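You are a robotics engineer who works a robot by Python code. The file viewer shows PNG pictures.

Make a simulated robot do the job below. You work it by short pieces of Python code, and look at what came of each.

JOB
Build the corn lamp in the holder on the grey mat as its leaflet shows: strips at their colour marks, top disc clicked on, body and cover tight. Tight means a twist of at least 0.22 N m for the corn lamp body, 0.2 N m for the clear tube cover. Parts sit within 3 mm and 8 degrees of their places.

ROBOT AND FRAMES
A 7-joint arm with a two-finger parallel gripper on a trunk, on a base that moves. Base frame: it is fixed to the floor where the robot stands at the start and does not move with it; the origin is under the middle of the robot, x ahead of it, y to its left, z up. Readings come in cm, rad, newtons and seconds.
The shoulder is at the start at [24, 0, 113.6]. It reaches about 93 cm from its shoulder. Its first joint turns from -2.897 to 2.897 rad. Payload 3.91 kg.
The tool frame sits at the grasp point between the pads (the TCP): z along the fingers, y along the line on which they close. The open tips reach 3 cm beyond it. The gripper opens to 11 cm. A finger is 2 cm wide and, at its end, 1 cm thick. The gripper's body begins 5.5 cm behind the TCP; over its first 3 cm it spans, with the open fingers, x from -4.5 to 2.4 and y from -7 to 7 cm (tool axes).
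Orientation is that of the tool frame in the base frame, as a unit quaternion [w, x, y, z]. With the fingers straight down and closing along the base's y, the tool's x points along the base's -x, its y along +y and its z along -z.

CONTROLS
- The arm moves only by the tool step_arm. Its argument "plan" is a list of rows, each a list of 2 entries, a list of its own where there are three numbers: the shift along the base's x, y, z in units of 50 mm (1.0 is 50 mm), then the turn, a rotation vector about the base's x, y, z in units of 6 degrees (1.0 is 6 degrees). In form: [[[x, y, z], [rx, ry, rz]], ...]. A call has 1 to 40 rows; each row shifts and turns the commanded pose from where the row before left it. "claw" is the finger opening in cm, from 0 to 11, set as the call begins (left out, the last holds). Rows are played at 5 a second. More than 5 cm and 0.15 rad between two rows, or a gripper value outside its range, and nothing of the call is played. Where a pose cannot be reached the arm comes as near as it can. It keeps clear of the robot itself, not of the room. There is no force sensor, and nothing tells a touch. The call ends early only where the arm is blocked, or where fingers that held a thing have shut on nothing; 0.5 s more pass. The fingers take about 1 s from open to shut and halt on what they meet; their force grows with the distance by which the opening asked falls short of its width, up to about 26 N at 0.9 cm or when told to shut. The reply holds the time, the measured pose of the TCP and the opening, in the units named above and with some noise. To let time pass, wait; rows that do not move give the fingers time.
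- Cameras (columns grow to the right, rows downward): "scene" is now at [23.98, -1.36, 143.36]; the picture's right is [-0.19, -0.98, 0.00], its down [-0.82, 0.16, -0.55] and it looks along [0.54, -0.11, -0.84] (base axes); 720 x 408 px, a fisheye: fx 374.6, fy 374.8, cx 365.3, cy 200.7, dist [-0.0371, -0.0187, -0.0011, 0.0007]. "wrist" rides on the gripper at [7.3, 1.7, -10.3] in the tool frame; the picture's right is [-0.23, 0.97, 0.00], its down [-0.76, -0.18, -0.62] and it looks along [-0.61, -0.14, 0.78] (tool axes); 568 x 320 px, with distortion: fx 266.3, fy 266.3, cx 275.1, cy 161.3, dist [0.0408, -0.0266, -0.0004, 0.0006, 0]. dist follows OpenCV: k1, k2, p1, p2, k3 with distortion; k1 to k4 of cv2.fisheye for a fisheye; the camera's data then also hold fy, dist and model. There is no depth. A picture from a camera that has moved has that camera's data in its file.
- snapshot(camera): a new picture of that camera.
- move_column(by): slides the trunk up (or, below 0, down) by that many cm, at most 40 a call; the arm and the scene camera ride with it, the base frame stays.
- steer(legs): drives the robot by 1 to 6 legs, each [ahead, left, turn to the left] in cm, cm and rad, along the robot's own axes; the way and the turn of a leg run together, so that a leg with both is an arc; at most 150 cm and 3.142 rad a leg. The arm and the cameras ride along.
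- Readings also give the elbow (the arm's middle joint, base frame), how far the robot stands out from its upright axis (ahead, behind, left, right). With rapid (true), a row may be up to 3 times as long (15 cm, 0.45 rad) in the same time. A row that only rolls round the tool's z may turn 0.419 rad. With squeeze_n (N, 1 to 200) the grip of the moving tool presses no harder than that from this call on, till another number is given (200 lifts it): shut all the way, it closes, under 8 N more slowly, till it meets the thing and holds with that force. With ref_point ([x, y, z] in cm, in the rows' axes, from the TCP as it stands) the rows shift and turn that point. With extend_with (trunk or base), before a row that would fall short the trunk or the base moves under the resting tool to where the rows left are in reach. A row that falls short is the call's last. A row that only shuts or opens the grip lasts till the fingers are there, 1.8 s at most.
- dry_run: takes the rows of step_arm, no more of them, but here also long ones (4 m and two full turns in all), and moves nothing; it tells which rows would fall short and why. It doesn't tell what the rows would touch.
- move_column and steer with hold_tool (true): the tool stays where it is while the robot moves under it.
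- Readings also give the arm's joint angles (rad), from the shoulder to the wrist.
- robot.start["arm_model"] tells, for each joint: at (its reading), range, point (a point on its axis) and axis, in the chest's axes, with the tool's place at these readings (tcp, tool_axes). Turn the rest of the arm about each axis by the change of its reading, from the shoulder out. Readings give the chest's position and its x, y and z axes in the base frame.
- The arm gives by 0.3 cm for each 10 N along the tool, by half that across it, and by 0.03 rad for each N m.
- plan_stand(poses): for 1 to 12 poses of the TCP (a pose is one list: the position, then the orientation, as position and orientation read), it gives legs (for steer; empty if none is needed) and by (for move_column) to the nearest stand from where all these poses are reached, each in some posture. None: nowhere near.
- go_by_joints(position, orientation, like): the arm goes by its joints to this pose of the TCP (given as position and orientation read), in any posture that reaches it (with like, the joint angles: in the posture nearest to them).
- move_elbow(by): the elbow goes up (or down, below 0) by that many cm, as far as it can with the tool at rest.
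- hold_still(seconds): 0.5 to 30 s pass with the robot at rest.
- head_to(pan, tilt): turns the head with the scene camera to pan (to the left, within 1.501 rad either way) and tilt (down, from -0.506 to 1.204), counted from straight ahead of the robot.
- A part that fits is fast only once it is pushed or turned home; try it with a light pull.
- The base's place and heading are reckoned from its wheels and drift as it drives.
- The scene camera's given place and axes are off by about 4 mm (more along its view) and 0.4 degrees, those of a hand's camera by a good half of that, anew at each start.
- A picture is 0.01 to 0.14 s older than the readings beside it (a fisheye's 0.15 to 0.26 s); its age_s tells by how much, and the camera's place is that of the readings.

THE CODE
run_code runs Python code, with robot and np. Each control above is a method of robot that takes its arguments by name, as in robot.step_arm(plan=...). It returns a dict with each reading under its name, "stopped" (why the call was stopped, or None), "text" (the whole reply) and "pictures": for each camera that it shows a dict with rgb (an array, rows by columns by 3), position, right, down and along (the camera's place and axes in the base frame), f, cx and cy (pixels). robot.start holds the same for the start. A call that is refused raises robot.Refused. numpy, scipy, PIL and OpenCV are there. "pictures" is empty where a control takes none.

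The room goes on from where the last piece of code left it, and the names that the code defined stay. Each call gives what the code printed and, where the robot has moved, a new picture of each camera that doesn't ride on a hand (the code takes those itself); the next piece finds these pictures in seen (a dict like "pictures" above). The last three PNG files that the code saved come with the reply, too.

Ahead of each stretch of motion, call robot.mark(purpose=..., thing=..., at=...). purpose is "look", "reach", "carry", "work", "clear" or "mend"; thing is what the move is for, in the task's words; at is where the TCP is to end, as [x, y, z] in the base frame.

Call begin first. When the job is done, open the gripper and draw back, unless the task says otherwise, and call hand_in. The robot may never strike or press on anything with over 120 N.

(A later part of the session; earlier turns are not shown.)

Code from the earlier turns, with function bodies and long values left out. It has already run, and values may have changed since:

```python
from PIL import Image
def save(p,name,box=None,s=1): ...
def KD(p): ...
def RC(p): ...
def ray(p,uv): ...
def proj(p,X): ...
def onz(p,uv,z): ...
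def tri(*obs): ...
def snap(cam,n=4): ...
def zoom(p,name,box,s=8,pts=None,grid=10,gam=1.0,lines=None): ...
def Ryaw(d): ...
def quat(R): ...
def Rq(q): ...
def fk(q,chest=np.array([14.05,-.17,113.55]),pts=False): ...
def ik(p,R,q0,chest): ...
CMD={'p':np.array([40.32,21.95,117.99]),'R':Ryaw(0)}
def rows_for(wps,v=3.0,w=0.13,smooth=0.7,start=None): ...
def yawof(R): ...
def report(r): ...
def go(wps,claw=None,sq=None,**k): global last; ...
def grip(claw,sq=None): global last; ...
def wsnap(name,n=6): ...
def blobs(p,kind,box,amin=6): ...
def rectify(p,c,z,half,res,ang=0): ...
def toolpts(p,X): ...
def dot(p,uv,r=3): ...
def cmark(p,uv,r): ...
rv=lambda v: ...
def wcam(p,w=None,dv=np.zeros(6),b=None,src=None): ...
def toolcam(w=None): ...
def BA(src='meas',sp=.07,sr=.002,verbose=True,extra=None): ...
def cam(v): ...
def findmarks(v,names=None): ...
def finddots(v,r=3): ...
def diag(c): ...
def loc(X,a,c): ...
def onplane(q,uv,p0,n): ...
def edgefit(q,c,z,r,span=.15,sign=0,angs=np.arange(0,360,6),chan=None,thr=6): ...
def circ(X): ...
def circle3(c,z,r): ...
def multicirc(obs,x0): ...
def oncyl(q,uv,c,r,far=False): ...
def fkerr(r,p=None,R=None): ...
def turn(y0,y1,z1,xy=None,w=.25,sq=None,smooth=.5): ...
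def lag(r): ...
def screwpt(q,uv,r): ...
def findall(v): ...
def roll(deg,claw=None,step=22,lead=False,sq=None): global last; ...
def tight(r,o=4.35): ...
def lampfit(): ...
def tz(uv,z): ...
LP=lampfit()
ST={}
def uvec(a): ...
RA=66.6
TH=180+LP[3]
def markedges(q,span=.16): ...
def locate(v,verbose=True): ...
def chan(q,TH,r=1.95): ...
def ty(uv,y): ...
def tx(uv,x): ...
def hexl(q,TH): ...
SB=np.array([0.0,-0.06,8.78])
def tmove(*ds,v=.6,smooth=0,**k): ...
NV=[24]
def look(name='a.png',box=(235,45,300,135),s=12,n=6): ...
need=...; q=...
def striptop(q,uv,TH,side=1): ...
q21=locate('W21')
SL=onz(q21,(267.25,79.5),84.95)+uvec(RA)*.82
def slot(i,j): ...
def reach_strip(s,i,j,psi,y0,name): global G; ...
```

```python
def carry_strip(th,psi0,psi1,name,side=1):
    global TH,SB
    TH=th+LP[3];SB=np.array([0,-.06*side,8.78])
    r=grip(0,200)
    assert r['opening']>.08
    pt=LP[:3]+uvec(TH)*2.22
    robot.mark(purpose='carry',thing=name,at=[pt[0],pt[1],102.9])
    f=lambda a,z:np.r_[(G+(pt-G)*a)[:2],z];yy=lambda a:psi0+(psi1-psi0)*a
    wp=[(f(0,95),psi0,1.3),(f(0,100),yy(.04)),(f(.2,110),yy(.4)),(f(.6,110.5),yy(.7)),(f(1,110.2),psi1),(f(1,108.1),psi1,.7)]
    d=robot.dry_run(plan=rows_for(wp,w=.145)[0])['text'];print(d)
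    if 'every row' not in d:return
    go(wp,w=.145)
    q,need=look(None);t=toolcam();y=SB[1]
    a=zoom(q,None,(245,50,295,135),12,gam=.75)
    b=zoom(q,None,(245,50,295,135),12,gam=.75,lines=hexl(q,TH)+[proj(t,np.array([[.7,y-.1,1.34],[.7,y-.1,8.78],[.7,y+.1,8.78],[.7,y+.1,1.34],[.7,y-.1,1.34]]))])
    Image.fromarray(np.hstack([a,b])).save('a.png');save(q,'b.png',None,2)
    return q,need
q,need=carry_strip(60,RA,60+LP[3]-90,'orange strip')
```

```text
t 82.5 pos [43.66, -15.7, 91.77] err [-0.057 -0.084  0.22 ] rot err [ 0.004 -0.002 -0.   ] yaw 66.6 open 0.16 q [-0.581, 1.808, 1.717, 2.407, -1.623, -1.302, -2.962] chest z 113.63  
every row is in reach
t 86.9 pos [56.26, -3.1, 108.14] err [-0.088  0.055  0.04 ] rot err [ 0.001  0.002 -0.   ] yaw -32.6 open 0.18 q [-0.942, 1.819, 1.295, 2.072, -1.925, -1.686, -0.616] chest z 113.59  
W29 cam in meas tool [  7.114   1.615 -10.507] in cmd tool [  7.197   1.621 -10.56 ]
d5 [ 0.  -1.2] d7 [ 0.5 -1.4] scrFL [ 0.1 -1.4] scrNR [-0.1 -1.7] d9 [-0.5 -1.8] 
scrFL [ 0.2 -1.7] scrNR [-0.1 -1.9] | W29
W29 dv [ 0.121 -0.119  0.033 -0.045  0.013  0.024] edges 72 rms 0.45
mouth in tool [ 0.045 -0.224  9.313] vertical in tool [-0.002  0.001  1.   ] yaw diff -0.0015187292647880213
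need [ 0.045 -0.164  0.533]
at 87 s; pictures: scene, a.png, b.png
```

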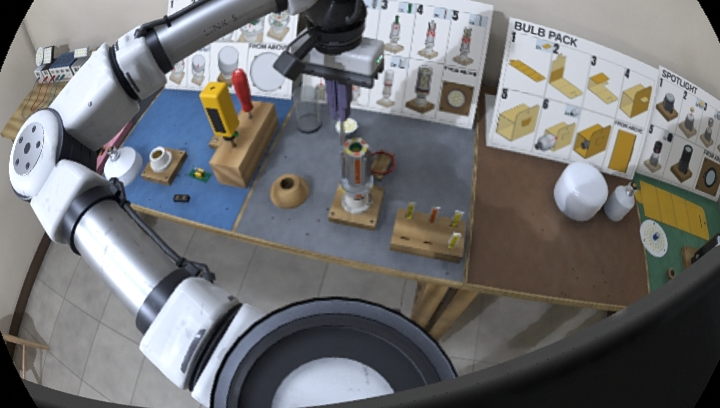

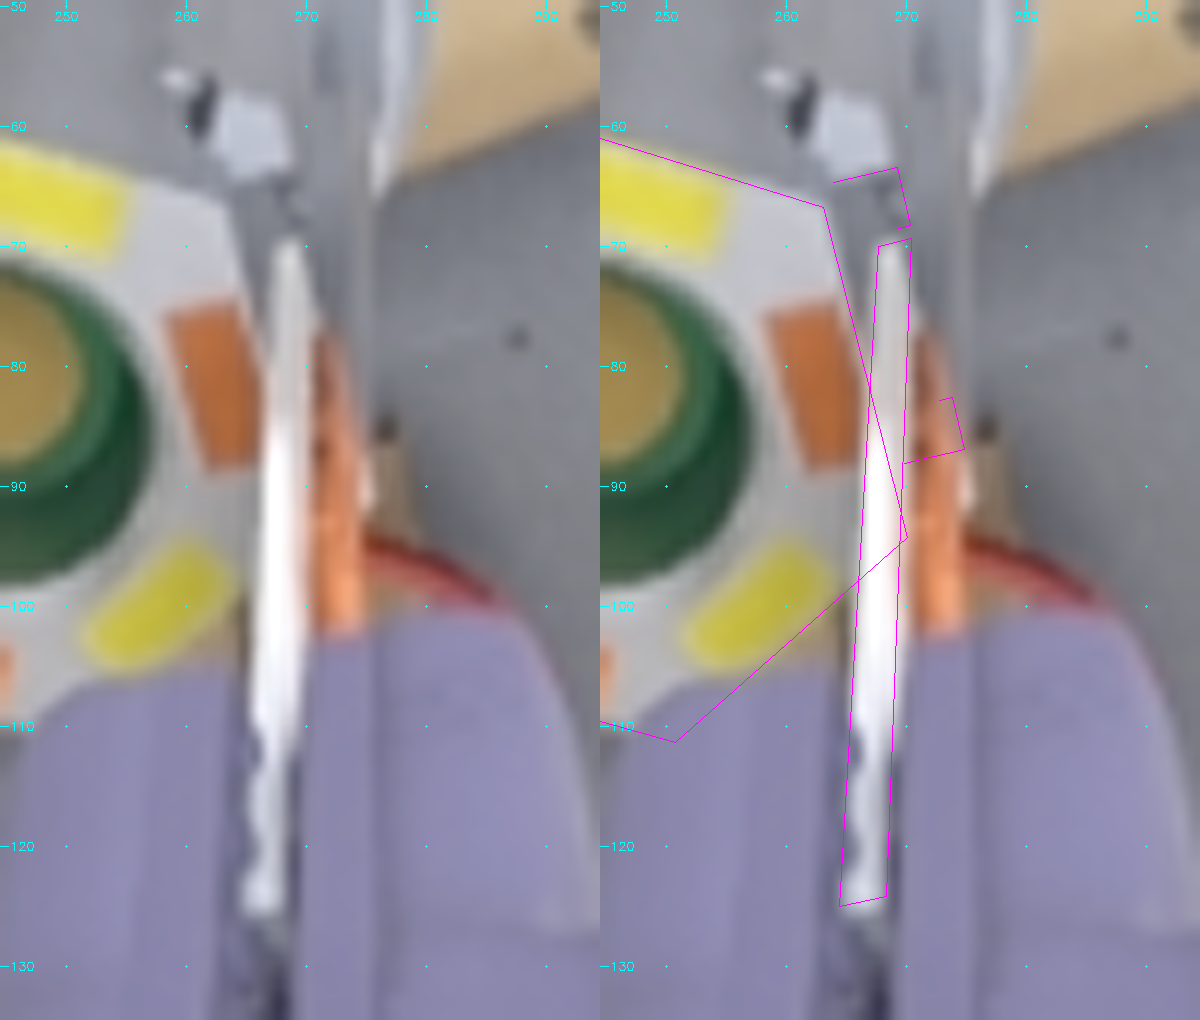

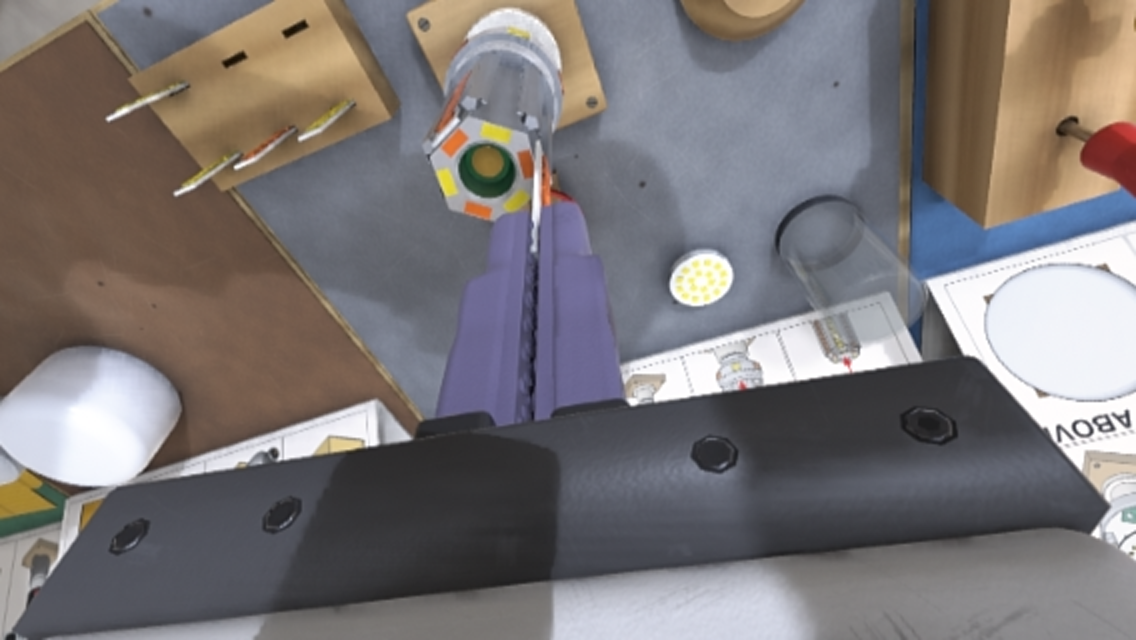

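```python
def insert_strip(need,name,side=1):
    d=np.array([need[0],need[1]-.035*side,0])
    tmove(d+[0,0,max(need[2]-.35,0)],d+[0,0,need[2]+.8],v=.22)
    q,nd=look('a.png')
    if nd[2]>-.6:print('BLOCKED');return q,nd
    d=np.array([nd[0]*.6,nd[1]*.8,0])
    tmove(d+[0,0,.6],d+[0,0,4.72+nd[2]],v=.7)
    q,nd=look(None)
    if nd[2]>-4.35:print('STUCK');return q,nd
    robot.mark(purpose='clear',thing=name,at=list(CMD['p']))
    grip(2.6)
    return look('b.png',(205,50,335,170),8)
q,need=insert_strip(need,'orange strip')
```

```text
t 88.5 pos [56.22, -3.43, 106.97] err [ 0.017 -0.131  0.203] rot err [-0.004 -0.001  0.002] yaw -32.5 open 0.18 q [-0.946, 1.799, 1.316, 2.094, -1.897, -1.667, -0.628] chest z 113.59  
W30 cam in meas tool [  7.338   1.685 -10.148] in cmd tool [  7.287   1.604 -10.323]
d5 [-0.9  0.8] d7 [-0.8  0.8] scrNR [-1.1  1.5] d9 [-1.6  1.3] 
scrFL [-0.8  0.9] scrNR [-1.   1.1] | W30
W30 dv [-0.008  0.077 -0.116  0.228 -0.124 -0.047] edges 58 rms 0.69
mouth in tool [ 0.014 -0.024  7.993] vertical in tool [0.003 0.001 1.   ] yaw diff 0.0678464040330482
need [ 0.014  0.036 -0.787]
t 90.1 pos [56.12, -3.34, 102.97] err [-0.091 -0.07   0.136] rot err [0.001 0.002 0.002] yaw -32.5 open 0.18 q [-0.946, 1.758, 1.398, 2.129, -1.822, -1.616, -0.639] chest z 113.64  
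W31 cam in meas tool [  7.278   1.818 -10.317] in cmd tool [  7.301   1.704 -10.466]
d5 [-0.5 -0.4] d7 [-0.1 -0.5] scrFL [-0.7 -0.5] scrNR [-0.9 -0.3] d9 [-1.2 -0.6] 
scrFL [-0.5 -0.4] scrNR [-1.  -0.7] | W31
W31 dv [ 0.096  0.012 -0.048 -0.064 -0.011 -0.026] edges 42 rms 0.31
mouth in tool [-0.024 -0.049  4.061] vertical in tool [-0.001  0.001  1.   ] yaw diff 0.0802672528120496
need [-0.024  0.011 -4.719]
t 90.9 pos [56.12, -3.34, 102.97] err [-0.091 -0.07   0.136] rot err [0.001 0.002 0.002] yaw -32.5 open 2.61 q [-0.946, 1.756, 1.398, 2.129, -1.822, -1.616, -0.639] chest z 113.64  
W32 cam in meas tool [  7.278   1.818 -10.307] in cmd tool [  7.301   1.704 -10.456]
d5 [-0.4 -0.2] d7 [ 0.  -0.3] scrFL [-0.6 -0.3] scrNR [-0.9 -0.1] d9 [-1.2 -0.4] 
scrFL [-0.5 -0.4] scrNR [-1.  -0.6] | W32
W32 dv [ 0.093  0.007 -0.064 -0.029  0.027 -0.041] edges 60 rms 0.52
mouth in tool [-0.026 -0.043  4.045] vertical in tool [-0.002  0.001  1.   ] yaw diff 0.07161689524404835
need [-0.026  0.017 -4.735]
at 91 s; pictures: scene, a.png, b.png
```

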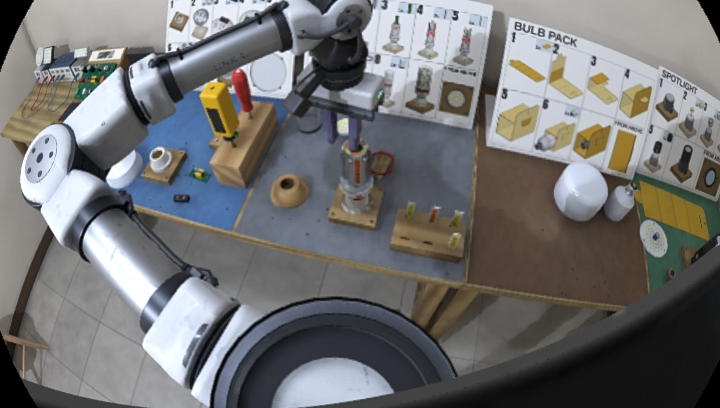

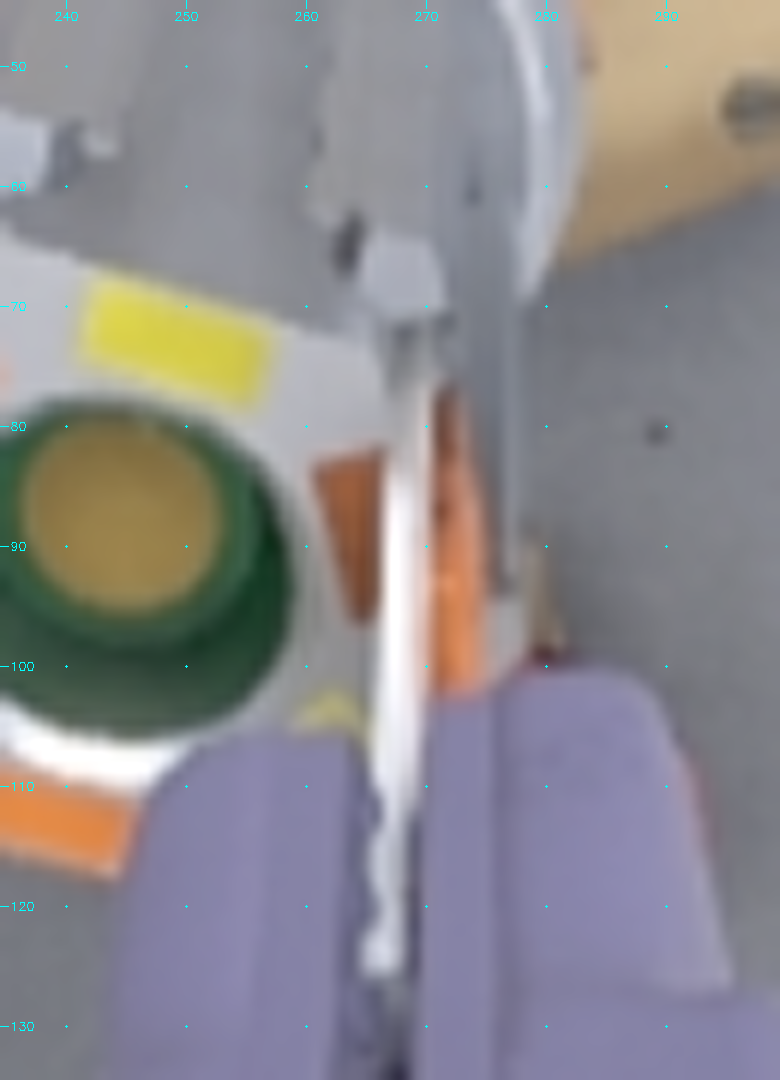

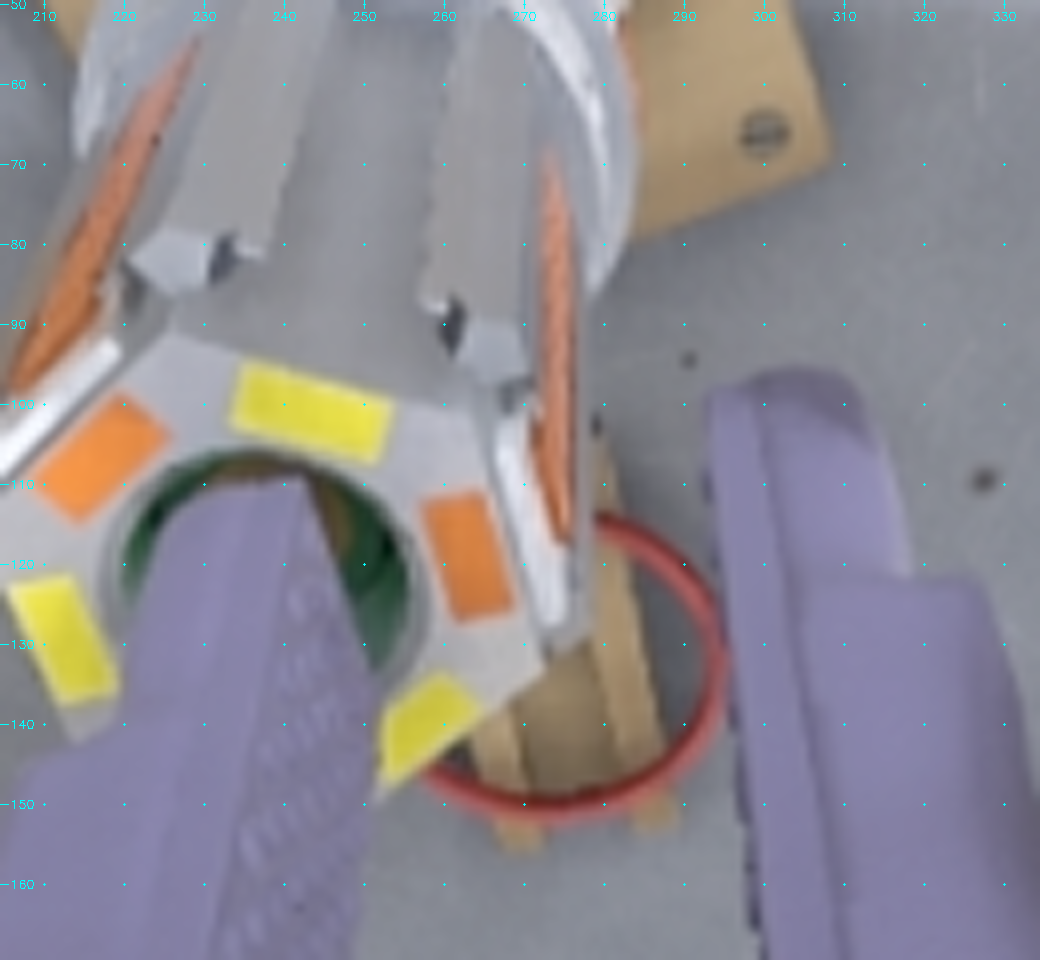

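```python
print(striptop(q,(274,127.7),TH,-1),striptop(q,(218.8,92.5),TH+120,-1))
reach_strip('o3',1,1,RA,TH-90,'orange strip')
```

```text
[ 1.981 -0.7   -0.046] [ 1.97  -0.7   -0.039]
every row is in reach
t 94.9 pos [47.56, -17.17, 91.64] err [-0.012  0.114  0.09 ] rot err [ 0.002 -0.003  0.003] yaw 66.7 open 2.61 q [-0.543, 1.803, 1.728, 2.274, -1.648, -1.306, -2.869] chest z 113.63  
W33 cam in meas tool [  7.332   1.644 -10.248] in cmd tool [  7.271   1.704 -10.31 ]
at 95 s; pictures: scene, a.png
```

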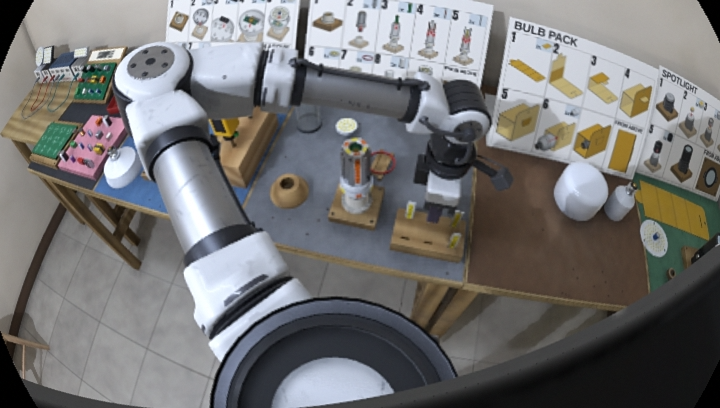

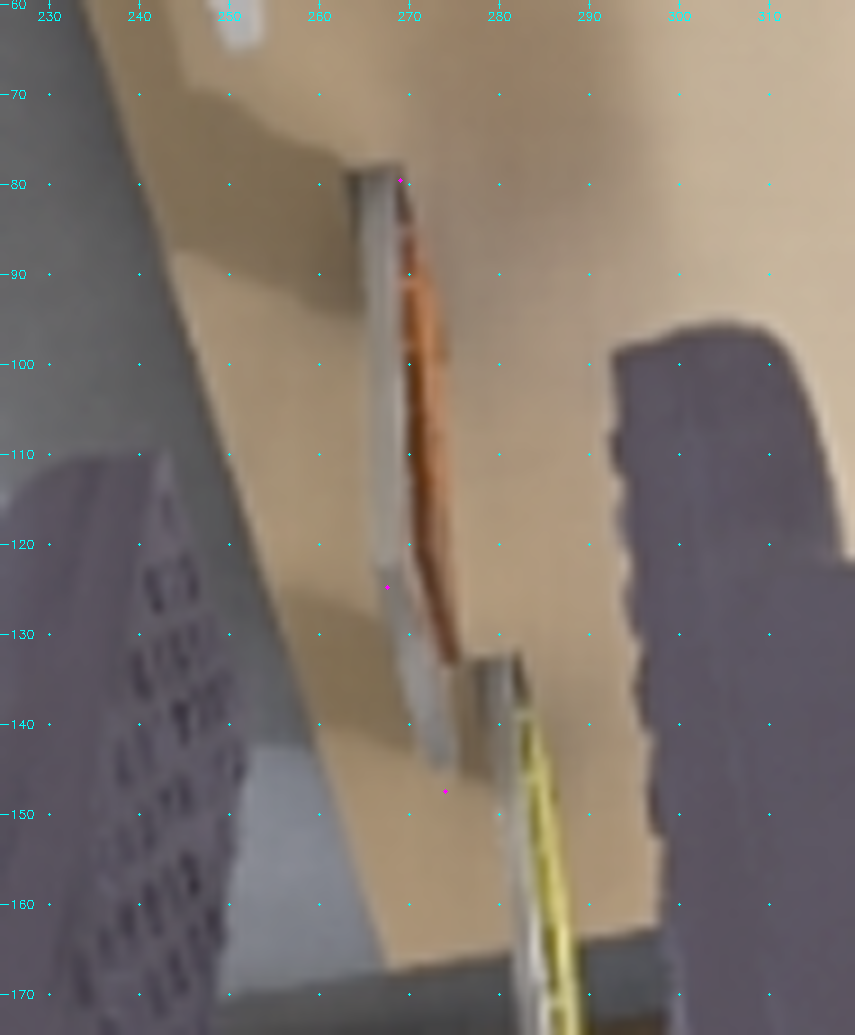

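```python
def carry_strip(th,psi0,psi1,name,side=1,dx=0):
    global TH,SB
    TH=th+LP[3];SB=np.array([dx,-.06*side,8.78])
    r=grip(0,200)
    assert r['opening']>.08
    pt=LP[:3]+uvec(TH)*2.22-Ryaw(psi1)[:,0]*dx
    robot.mark(purpose='carry',thing=name,at=[pt[0],pt[1],102.9])
    f=lambda a,z:np.r_[(G+(pt-G)*a)[:2],z];yy=lambda a:psi0+(psi1-psi0)*a
    wp=[(f(0,95),psi0,1.3),(f(0,100),yy(.08)),(f(.25,110),yy(.5)),(f(.6,110.5),yy(.75)),(f(1,110.2),psi1),(f(1,108.05),psi1,.7)]
    d=robot.dry_run(plan=rows_for(wp,w=.145)[0])['text'];print(d)
    if 'every row' not in d:return
    go(wp,w=.145)
    q,need=look(None);t=toolcam();y=SB[1];x=.7+dx
    a=zoom(q,None,(245,50,295,135),12,gam=.75)
    b=zoom(q,None,(245,50,295,135),12,gam=.75,lines=hexl(q,TH)+[proj(t,np.array([[x,y-.1,1.34],[x,y-.1,8.78],[x,y+.1,8.78],[x,y+.1,1.34],[x,y-.1,1.34]]))])
    Image.fromarray(np.hstack([a,b])).save('a.png');save(q,'b.png',None,2)
    return q,need
q,need=carry_strip(300,RA,-60+LP[3]-90,'orange strip',dx=.11)
```

```text
t 95.7 pos [47.57, -17.17, 91.63] err [-0.002  0.114  0.08 ] rot err [ 0.003 -0.005  0.003] yaw 66.7 open 0.17 q [-0.543, 1.803, 1.728, 2.276, -1.646, -1.304, -2.869] chest z 113.63  
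every row is in reach
t 103.1 pos [55.91, -7.01, 108.05] err [-0.165  0.037  0.   ] rot err [0.001 0.002 0.001] yaw -152.6 open 0.17 q [-0.838, 1.81, 1.3, 2.063, -1.911, -1.691, 1.386] chest z 113.66  
W34 cam in meas tool [  7.381   1.876 -10.215] in cmd tool [  7.268   1.786 -10.2  ]
d3 [-0.6  0.5] d4 [-0.6  0.5] d8 [-0.8  0.3] scrFR [-0.2  0.1] scrNL [-0.5  0.1] d9 [-0.3  0.4] 
scrFR [-0.5  0.4] | W34
W34 dv [ 0.036 -0.063 -0.068  0.011 -0.024 -0.093] edges 72 rms 0.45
mouth in tool [ 0.248 -0.212  9.121] vertical in tool [0.001 0.002 1.   ] yaw diff -0.004714109325163918
need [ 0.138 -0.152  0.341]
at 103 s; pictures: scene, a.png, b.png
```

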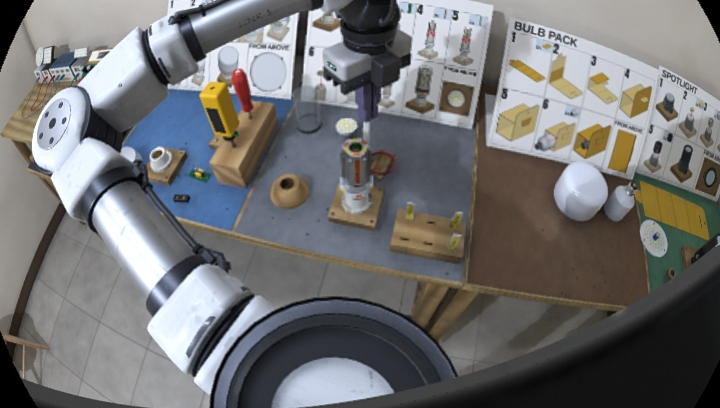

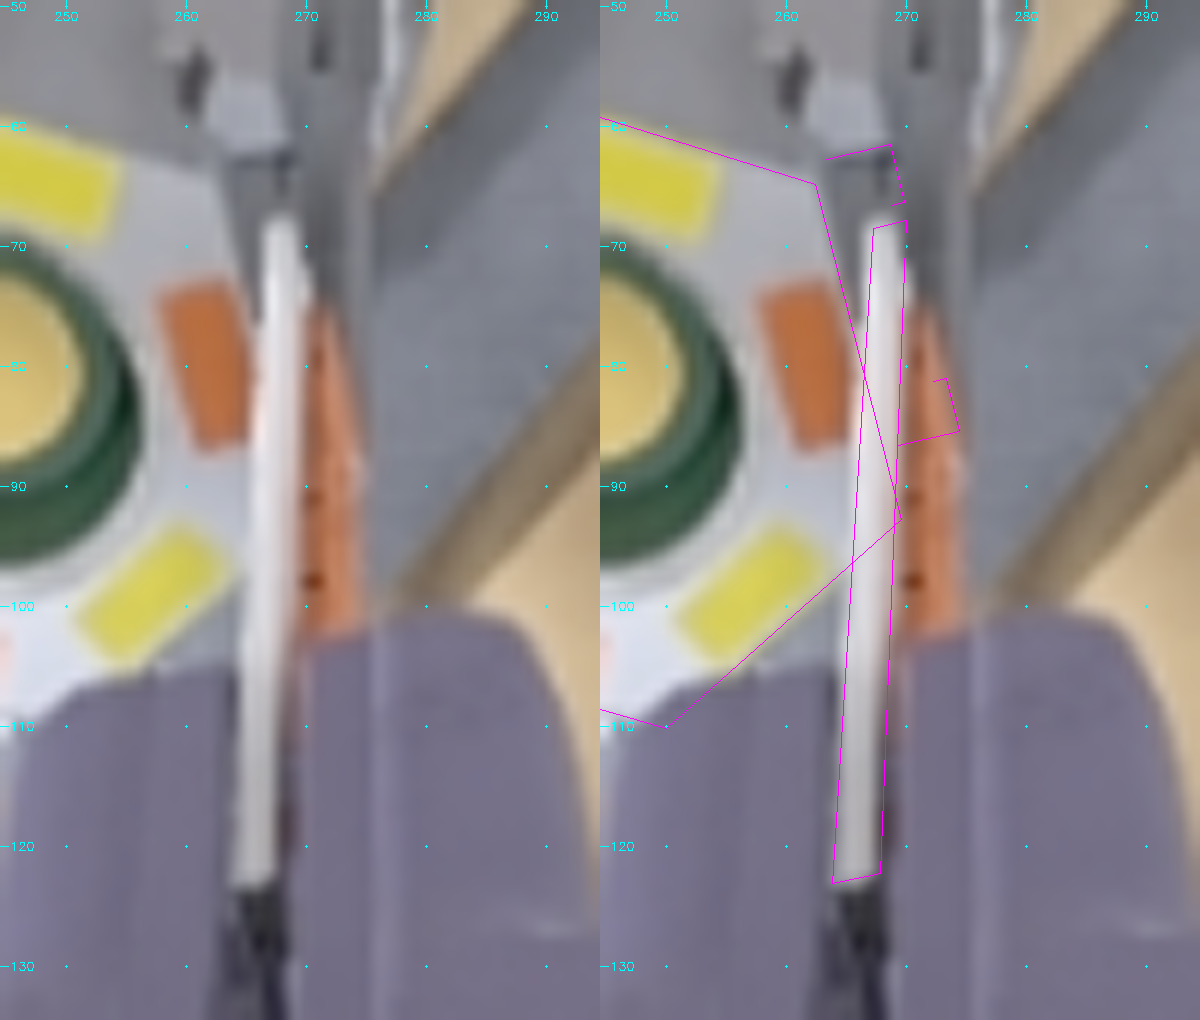

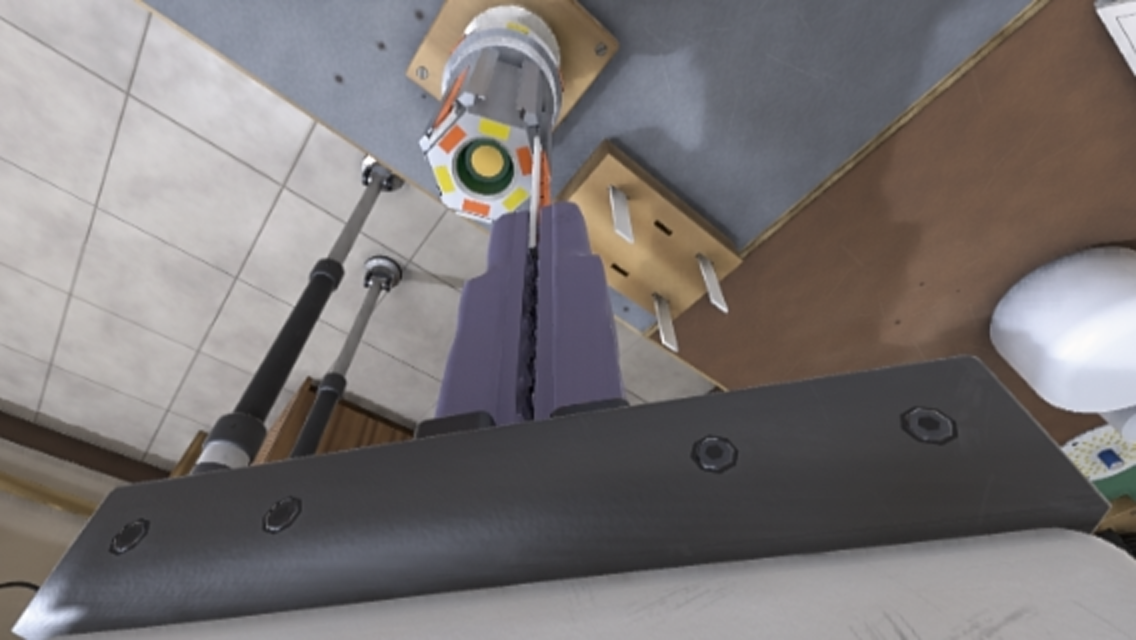

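```python
SB[1]-=.03;need[1]+=.03
q,need=insert_strip(need,'orange strip')
```

```text
t 104.8 pos [56.03, -6.87, 106.86] err [-0.095 -0.026 -0.049] rot err [-0.     0.01   0.001] yaw -152.6 open 0.17 q [-0.841, 1.791, 1.319, 2.07, -1.892, -1.682, 1.388] chest z 113.66  
W35 cam in meas tool [  7.143   1.854 -10.495] in cmd tool [  7.144   1.871 -10.371]
d3 [-0.3  0.5] d4 [-0.2  0.4] d8 [-0.5  0.4] scrFR [-0.8  0.2] scrNL [0.1 0.1] d9 [-0.2  0.3] 
scrFR [-0.3  0.1] scrNL [-0.4  0.2] | W35
W35 dv [-0.032 -0.052  0.024  0.037 -0.297 -0.13 ] edges 62 rms 0.56
mouth in tool [ 0.173 -0.098  8.022] vertical in tool [0.006 0.003 1.   ] yaw diff -0.025540974359444135
need [ 0.063 -0.008 -0.758]
t 106.4 pos [56.06, -6.96, 102.9] err [-0.096 -0.139 -0.046] rot err [0.001 0.004 0.001] yaw -152.6 open 0.17 q [-0.845, 1.747, 1.396, 2.11, -1.813, -1.63, 1.374] chest z 113.66  
W36 cam in meas tool [  7.265   1.641 -10.43 ] in cmd tool [  7.153   1.744 -10.354]
d3 [ 1.1 -0.1] d4 [ 1.1 -0.2] d8 [ 0.9 -0.2] scrFR [ 0.8 -0.2] scrNL [ 1.3 -0.6] d9 [ 0.9 -0. ] 
scrFR [ 1.1 -0.4] scrNL [ 0.9 -0.3] | W36
W36 dv [-0.066  0.073  0.018  0.109 -0.086 -0.095] edges 42 rms 0.35
mouth in tool [ 0.117 -0.077  4.058] vertical in tool [0.002 0.003 1.   ] yaw diff -0.005961888267279392
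need [ 0.007  0.013 -4.722]
t 107.1 pos [56.05, -6.79, 102.77] err [-0.106  0.031 -0.176] rot err [0.001 0.004 0.001] yaw -152.6 open 2.58 q [-0.845, 1.745, 1.398, 2.11, -1.812, -1.63, 1.374] chest z 113.66  
W37 cam in meas tool [  7.119   1.836 -10.46 ] in cmd tool [  7.077   1.784 -10.254]
d3 [-0.5 -0.5] d4 [-0.5 -0.5] d8 [-0.7 -0.5] scrFR [-0.7 -0.7] scrNL [-0.2 -1.3] 
scrFR [-0.6 -0.6] | W37
W37 dv [-0.044 -0.094  0.054  0.084 -0.082 -0.071] edges 58 rms 0.5
mouth in tool [ 0.106 -0.081  3.963] vertical in tool [0.002 0.003 1.   ] yaw diff 0.00821723718706835
need [-0.004  0.009 -4.817]
at 107 s; pictures: scene, a.png, b.png
```

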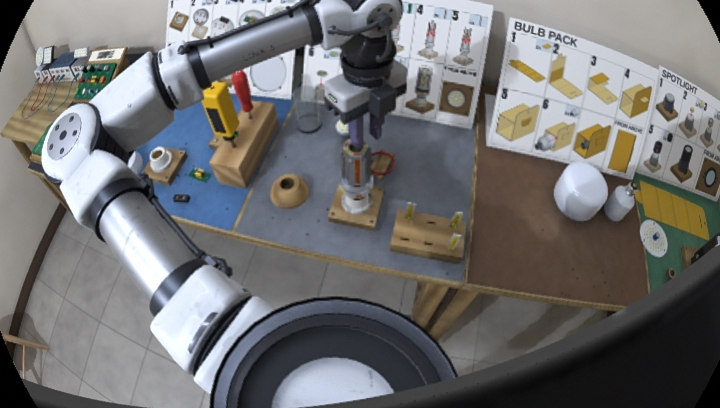

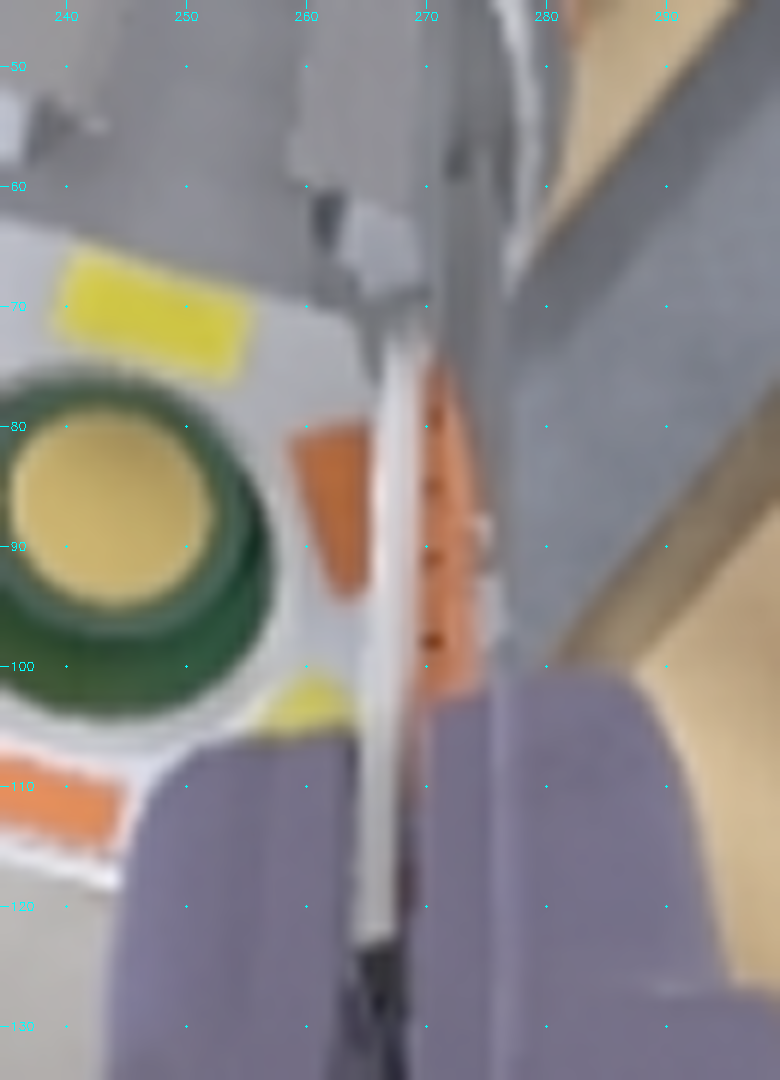

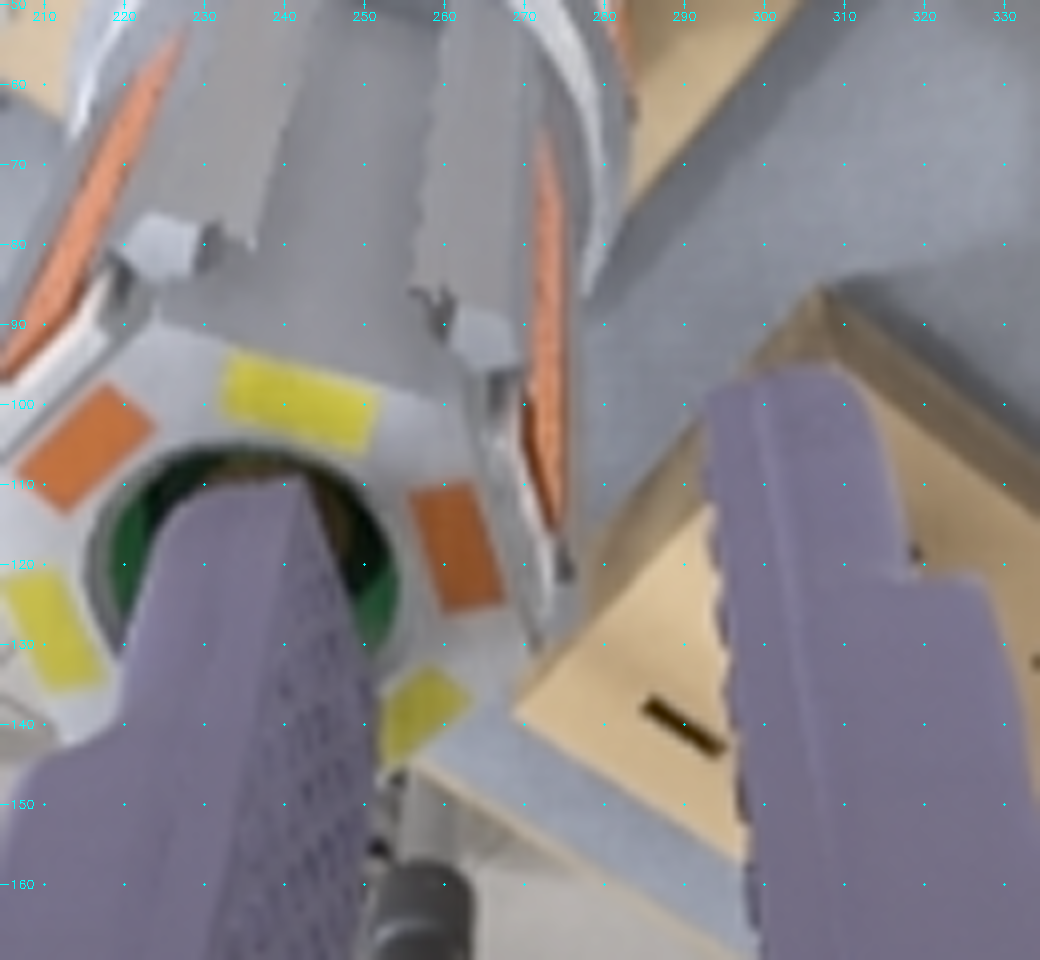

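```python
SL=SL-uvec(RA)*.06-uvec(RA+90)*.03
reach_strip('y2',2,0,RA-180,-152.6,'yellow strip')
```

```text
every row is in reach
t 110.2 pos [41.98, -19.61, 91.64] err [-0.073 -0.073  0.09 ] rot err [-0.001  0.004 -0.007] yaw -113.8 open 2.58 q [-0.442, 1.82, 1.728, 2.37, -1.641, -1.283, 0.086] chest z 113.64  
W38 cam in meas tool [  7.328   1.655 -10.303] in cmd tool [  7.243   1.712 -10.37 ]
at 110 s; pictures: scene, a.png
```

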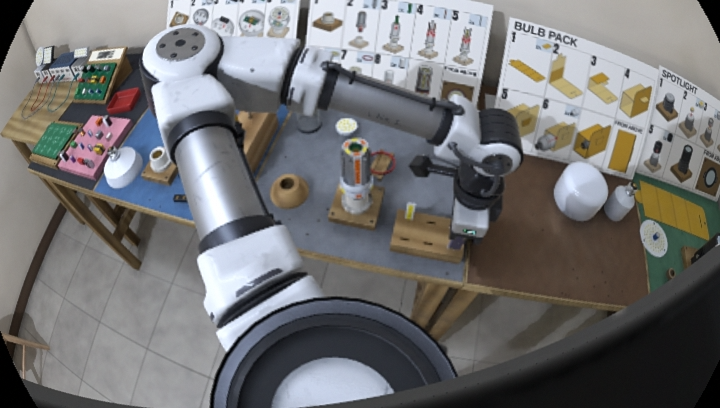

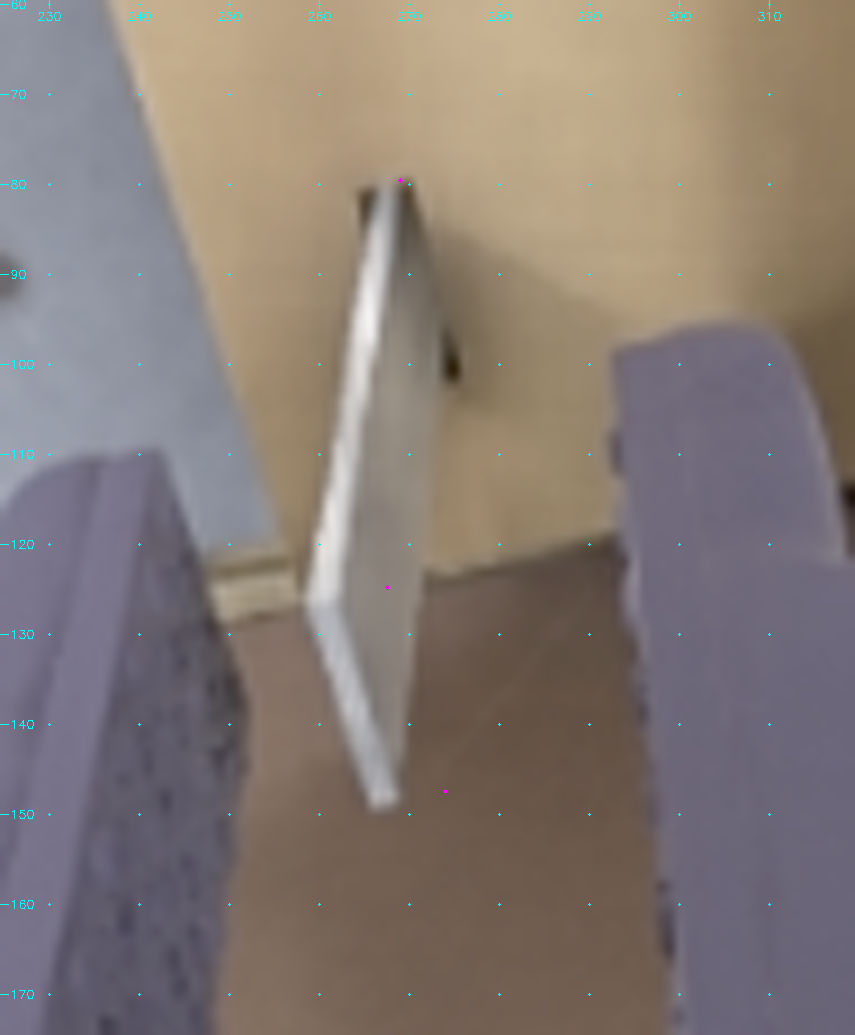

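```python
_grip=grip;PRE=[None]
def grip(claw,sq=None):
    global last,G
    if PRE[0] is None:return _grip(claw,sq)
    d=CMD['R']@np.array(PRE[0],float);PRE[0]=None
    a={} if sq is None else {'squeeze_n':sq}
    r=robot.step_arm(plan=[[(d/5).tolist(),[0,0,0]]]+[[[0,0,0],[0,0,0]]]*3,claw=claw,**a);CMD['p']=CMD['p']+d;G=CMD['p'].copy();last=r;report(r);return r
t=toolcam();print(onz(t,(260.3,126),1.3),onz(t,(267.5,149.5),1.3))
PRE[0]=[0,-.15,0]
q,need=carry_strip(120,RA-180,120+LP[3]+90-360,'yellow strip',side=-1,dx=0)
```

```text
[ 0.715 -0.365  1.3  ] [-0.755 -0.366  1.3  ]
t 111.1 pos [41.79, -19.34, 91.55] err [-0.125  0.138  0.   ] rot err [-0.001  0.004 -0.007] yaw -113.8 open 0.2 q [-0.445, 1.82, 1.728, 2.375, -1.641, -1.283, 0.086] chest z 113.64  
every row is in reach
t 115.1 pos [54.15, -2.94, 107.92] err [ 0.019  0.114 -0.13 ] rot err [-0.003  0.003  0.003] yaw -152.5 open 0.2 q [-0.965, 1.765, 1.251, 2.145, -1.915, -1.723, 1.422] chest z 113.7  
W39 cam in meas tool [  7.295   1.831 -10.4  ] in cmd tool [  7.415   1.708 -10.24 ]
d3 [-0.7 -0.6] d4 [-0.7 -0.6] d6 [-0.6 -0.6] scrFR [-0.8 -0.6] scrNL [-0.5 -0.9] d9 [-0.4 -0.6] 
scrFR [-0.7 -1.2] scrNL [-0.9 -0.9] | W39
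W39 dv [-0.061 -0.089  0.033 -0.061 -0.023 -0.175] edges 71 rms 0.28
mouth in tool [0.066 0.296 9.093] vertical in tool [ 0.004 -0.002  1.   ] yaw diff 0.05925752657628891
need [0.066 0.236 0.313]
at 115 s; pictures: scene, a.png, b.png
```

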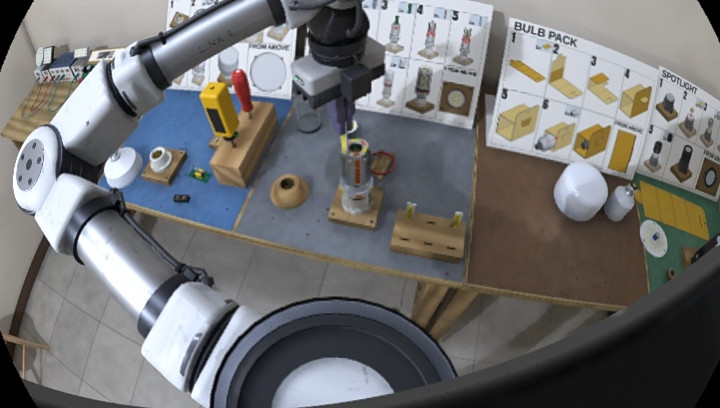

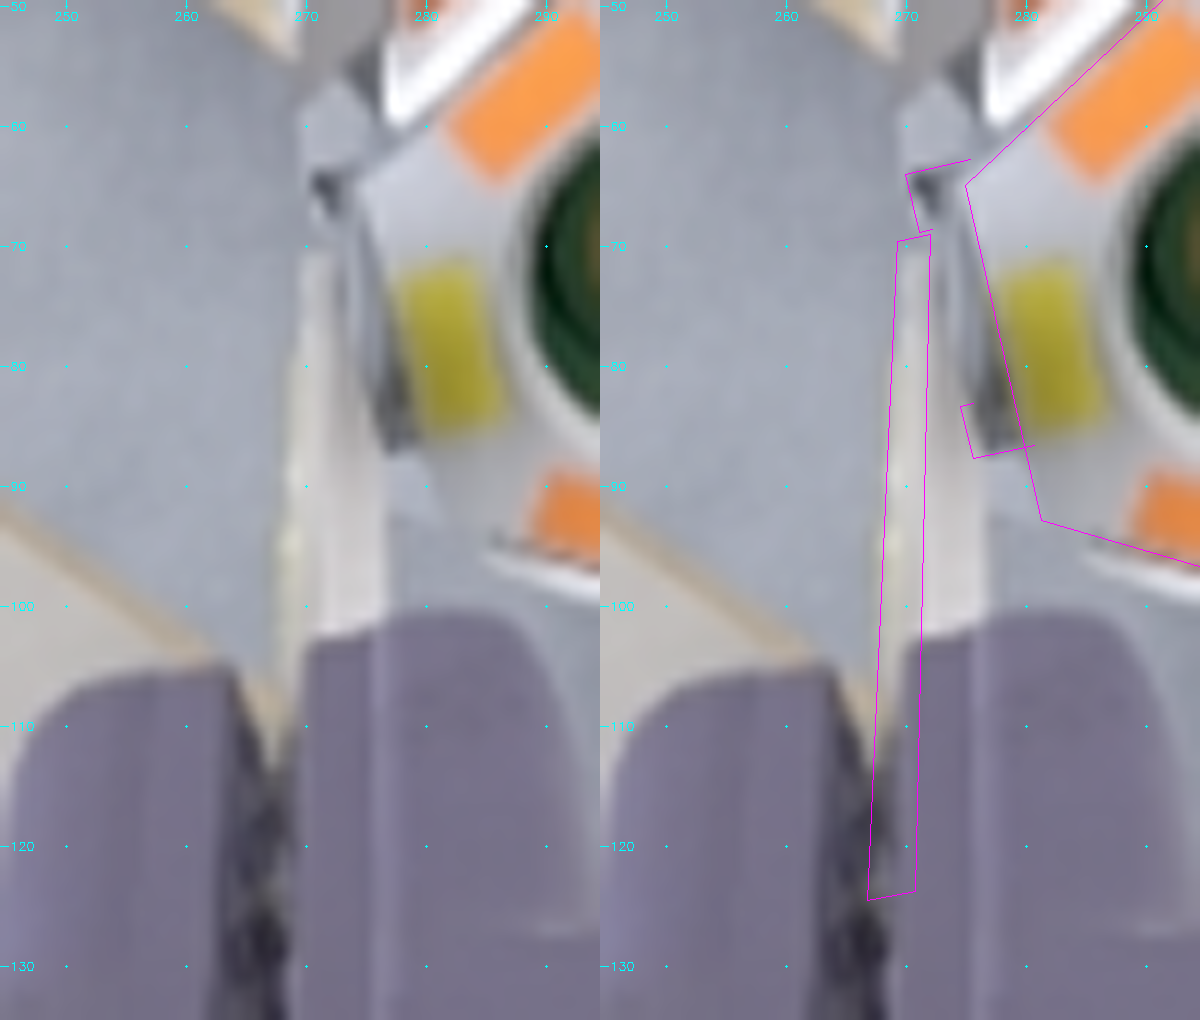

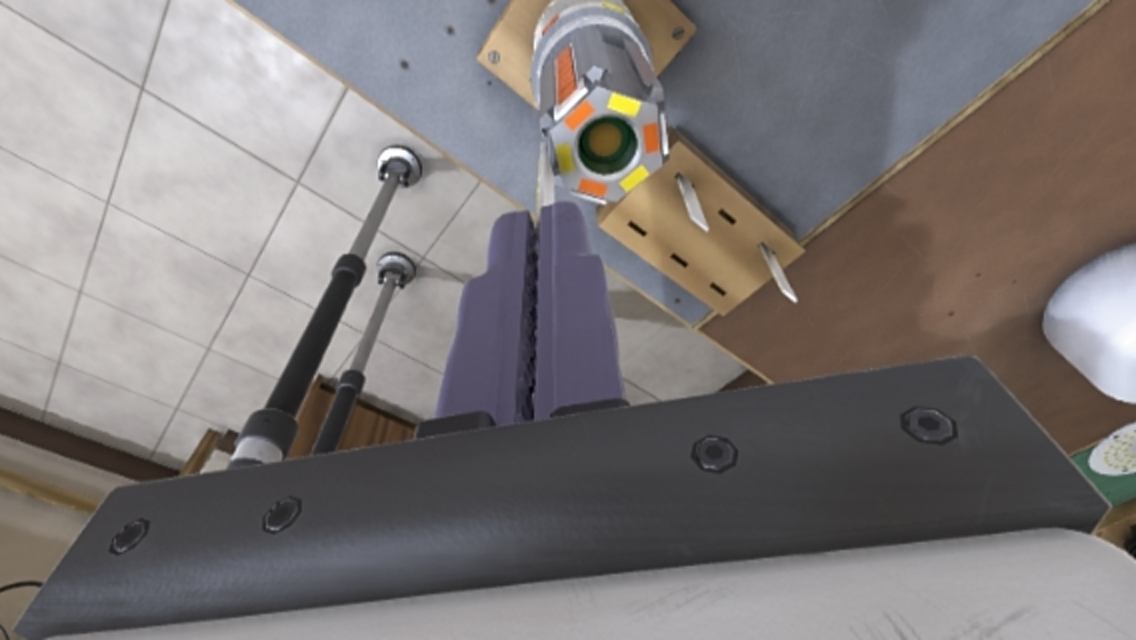

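```python
d=np.array([-.03,.02,-.08]);SB+=d;need-=d
q,need=insert_strip(need,'yellow strip',-1)
zoom(q,'b.png',(225,40,355,160),8,gam=.75)
```

```text
t 116.8 pos [54.27, -3.11, 106.81] err [-0.061  0.123 -0.047] rot err [-0.005  0.005  0.003] yaw -152.5 open 0.2 q [-0.958, 1.749, 1.274, 2.152, -1.888, -1.712, 1.419] chest z 113.7  
W40 cam in meas tool [  7.28    1.806 -10.295] in cmd tool [  7.357   1.623 -10.203]
d3 [-0.3  0.7] d4 [-0.2  0.7] d6 [-0.3  0.6] scrFR [-0.6  0.8] scrNL [0.  0.1] d9 [-0.2  0.5] 
scrFR [-0.3  0.2] scrNL [-0.4  0.6] | W40
W40 dv [ 0.03  -0.064 -0.001  0.126 -0.146 -0.162] edges 72 rms 0.38
mouth in tool [-0.057  0.07   7.949] vertical in tool [ 0.005 -0.002  1.   ] yaw diff 0.066423179440676
need [-0.027 -0.01  -0.751]
t 118.4 pos [54.45, -3.06, 102.85] err [ 0.137  0.173 -0.038] rot err [-0.005  0.003  0.003] yaw -152.5 open 0.2 q [-0.969, 1.709, 1.36, 2.192, -1.81, -1.655, 1.412] chest z 113.64  
W41 cam in meas tool [  7.027   1.793 -10.399] in cmd tool [  7.283   1.652 -10.332]
d3 [-0.8 -2.2] d4 [-0.9 -2. ] d6 [-0.8 -2. ] d8 [-1.  -2.5] scrFR [-0.5 -2.4] d9 [-0.1 -1.2] 
scrFR [-0.3 -2.9] scrNL [-0.9 -2.4] | W41
W41 dv [-0.21  -0.119  0.034 -0.016 -0.081 -0.152] edges 53 rms 0.52
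mouth in tool [-0.022  0.095  4.024] vertical in tool [ 0.004 -0.003  1.   ] yaw diff 0.07215117169789664
need [ 0.008  0.015 -4.676]
t 119.1 pos [54.44, -3.07, 102.84] err [ 0.127  0.163 -0.048] rot err [ 0.002  0.    -0.005] yaw -152.9 open 2.59 q [-0.965, 1.712, 1.361, 2.192, -1.808, -1.66, 1.417] chest z 113.64  
W42 cam in meas tool [  7.105   1.733 -10.4  ] in cmd tool [  7.278   1.706 -10.352]
d3 [-0.7 -2.2] d4 [-0.8 -1.9] d6 [-0.5 -1.9] d8 [-0.8 -2.5] scrFR [-0.1 -2.5] scrNL [-0.2 -2.7] d9 [ 0.1 -1.1] 
scrFR [-0.2 -2.8] scrNL [-0.7 -2.2] | W42
W42 dv [-0.216 -0.117 -0.002  0.049 -0.059 -0.208] edges 56 rms 0.52
mouth in tool [-0.026  0.117  3.977] vertical in tool [-0.001  0.002  1.   ] yaw diff -0.4319292228609015
need [ 0.004  0.037 -4.723]
at 119 s; pictures: scene, a.png, b.png
```

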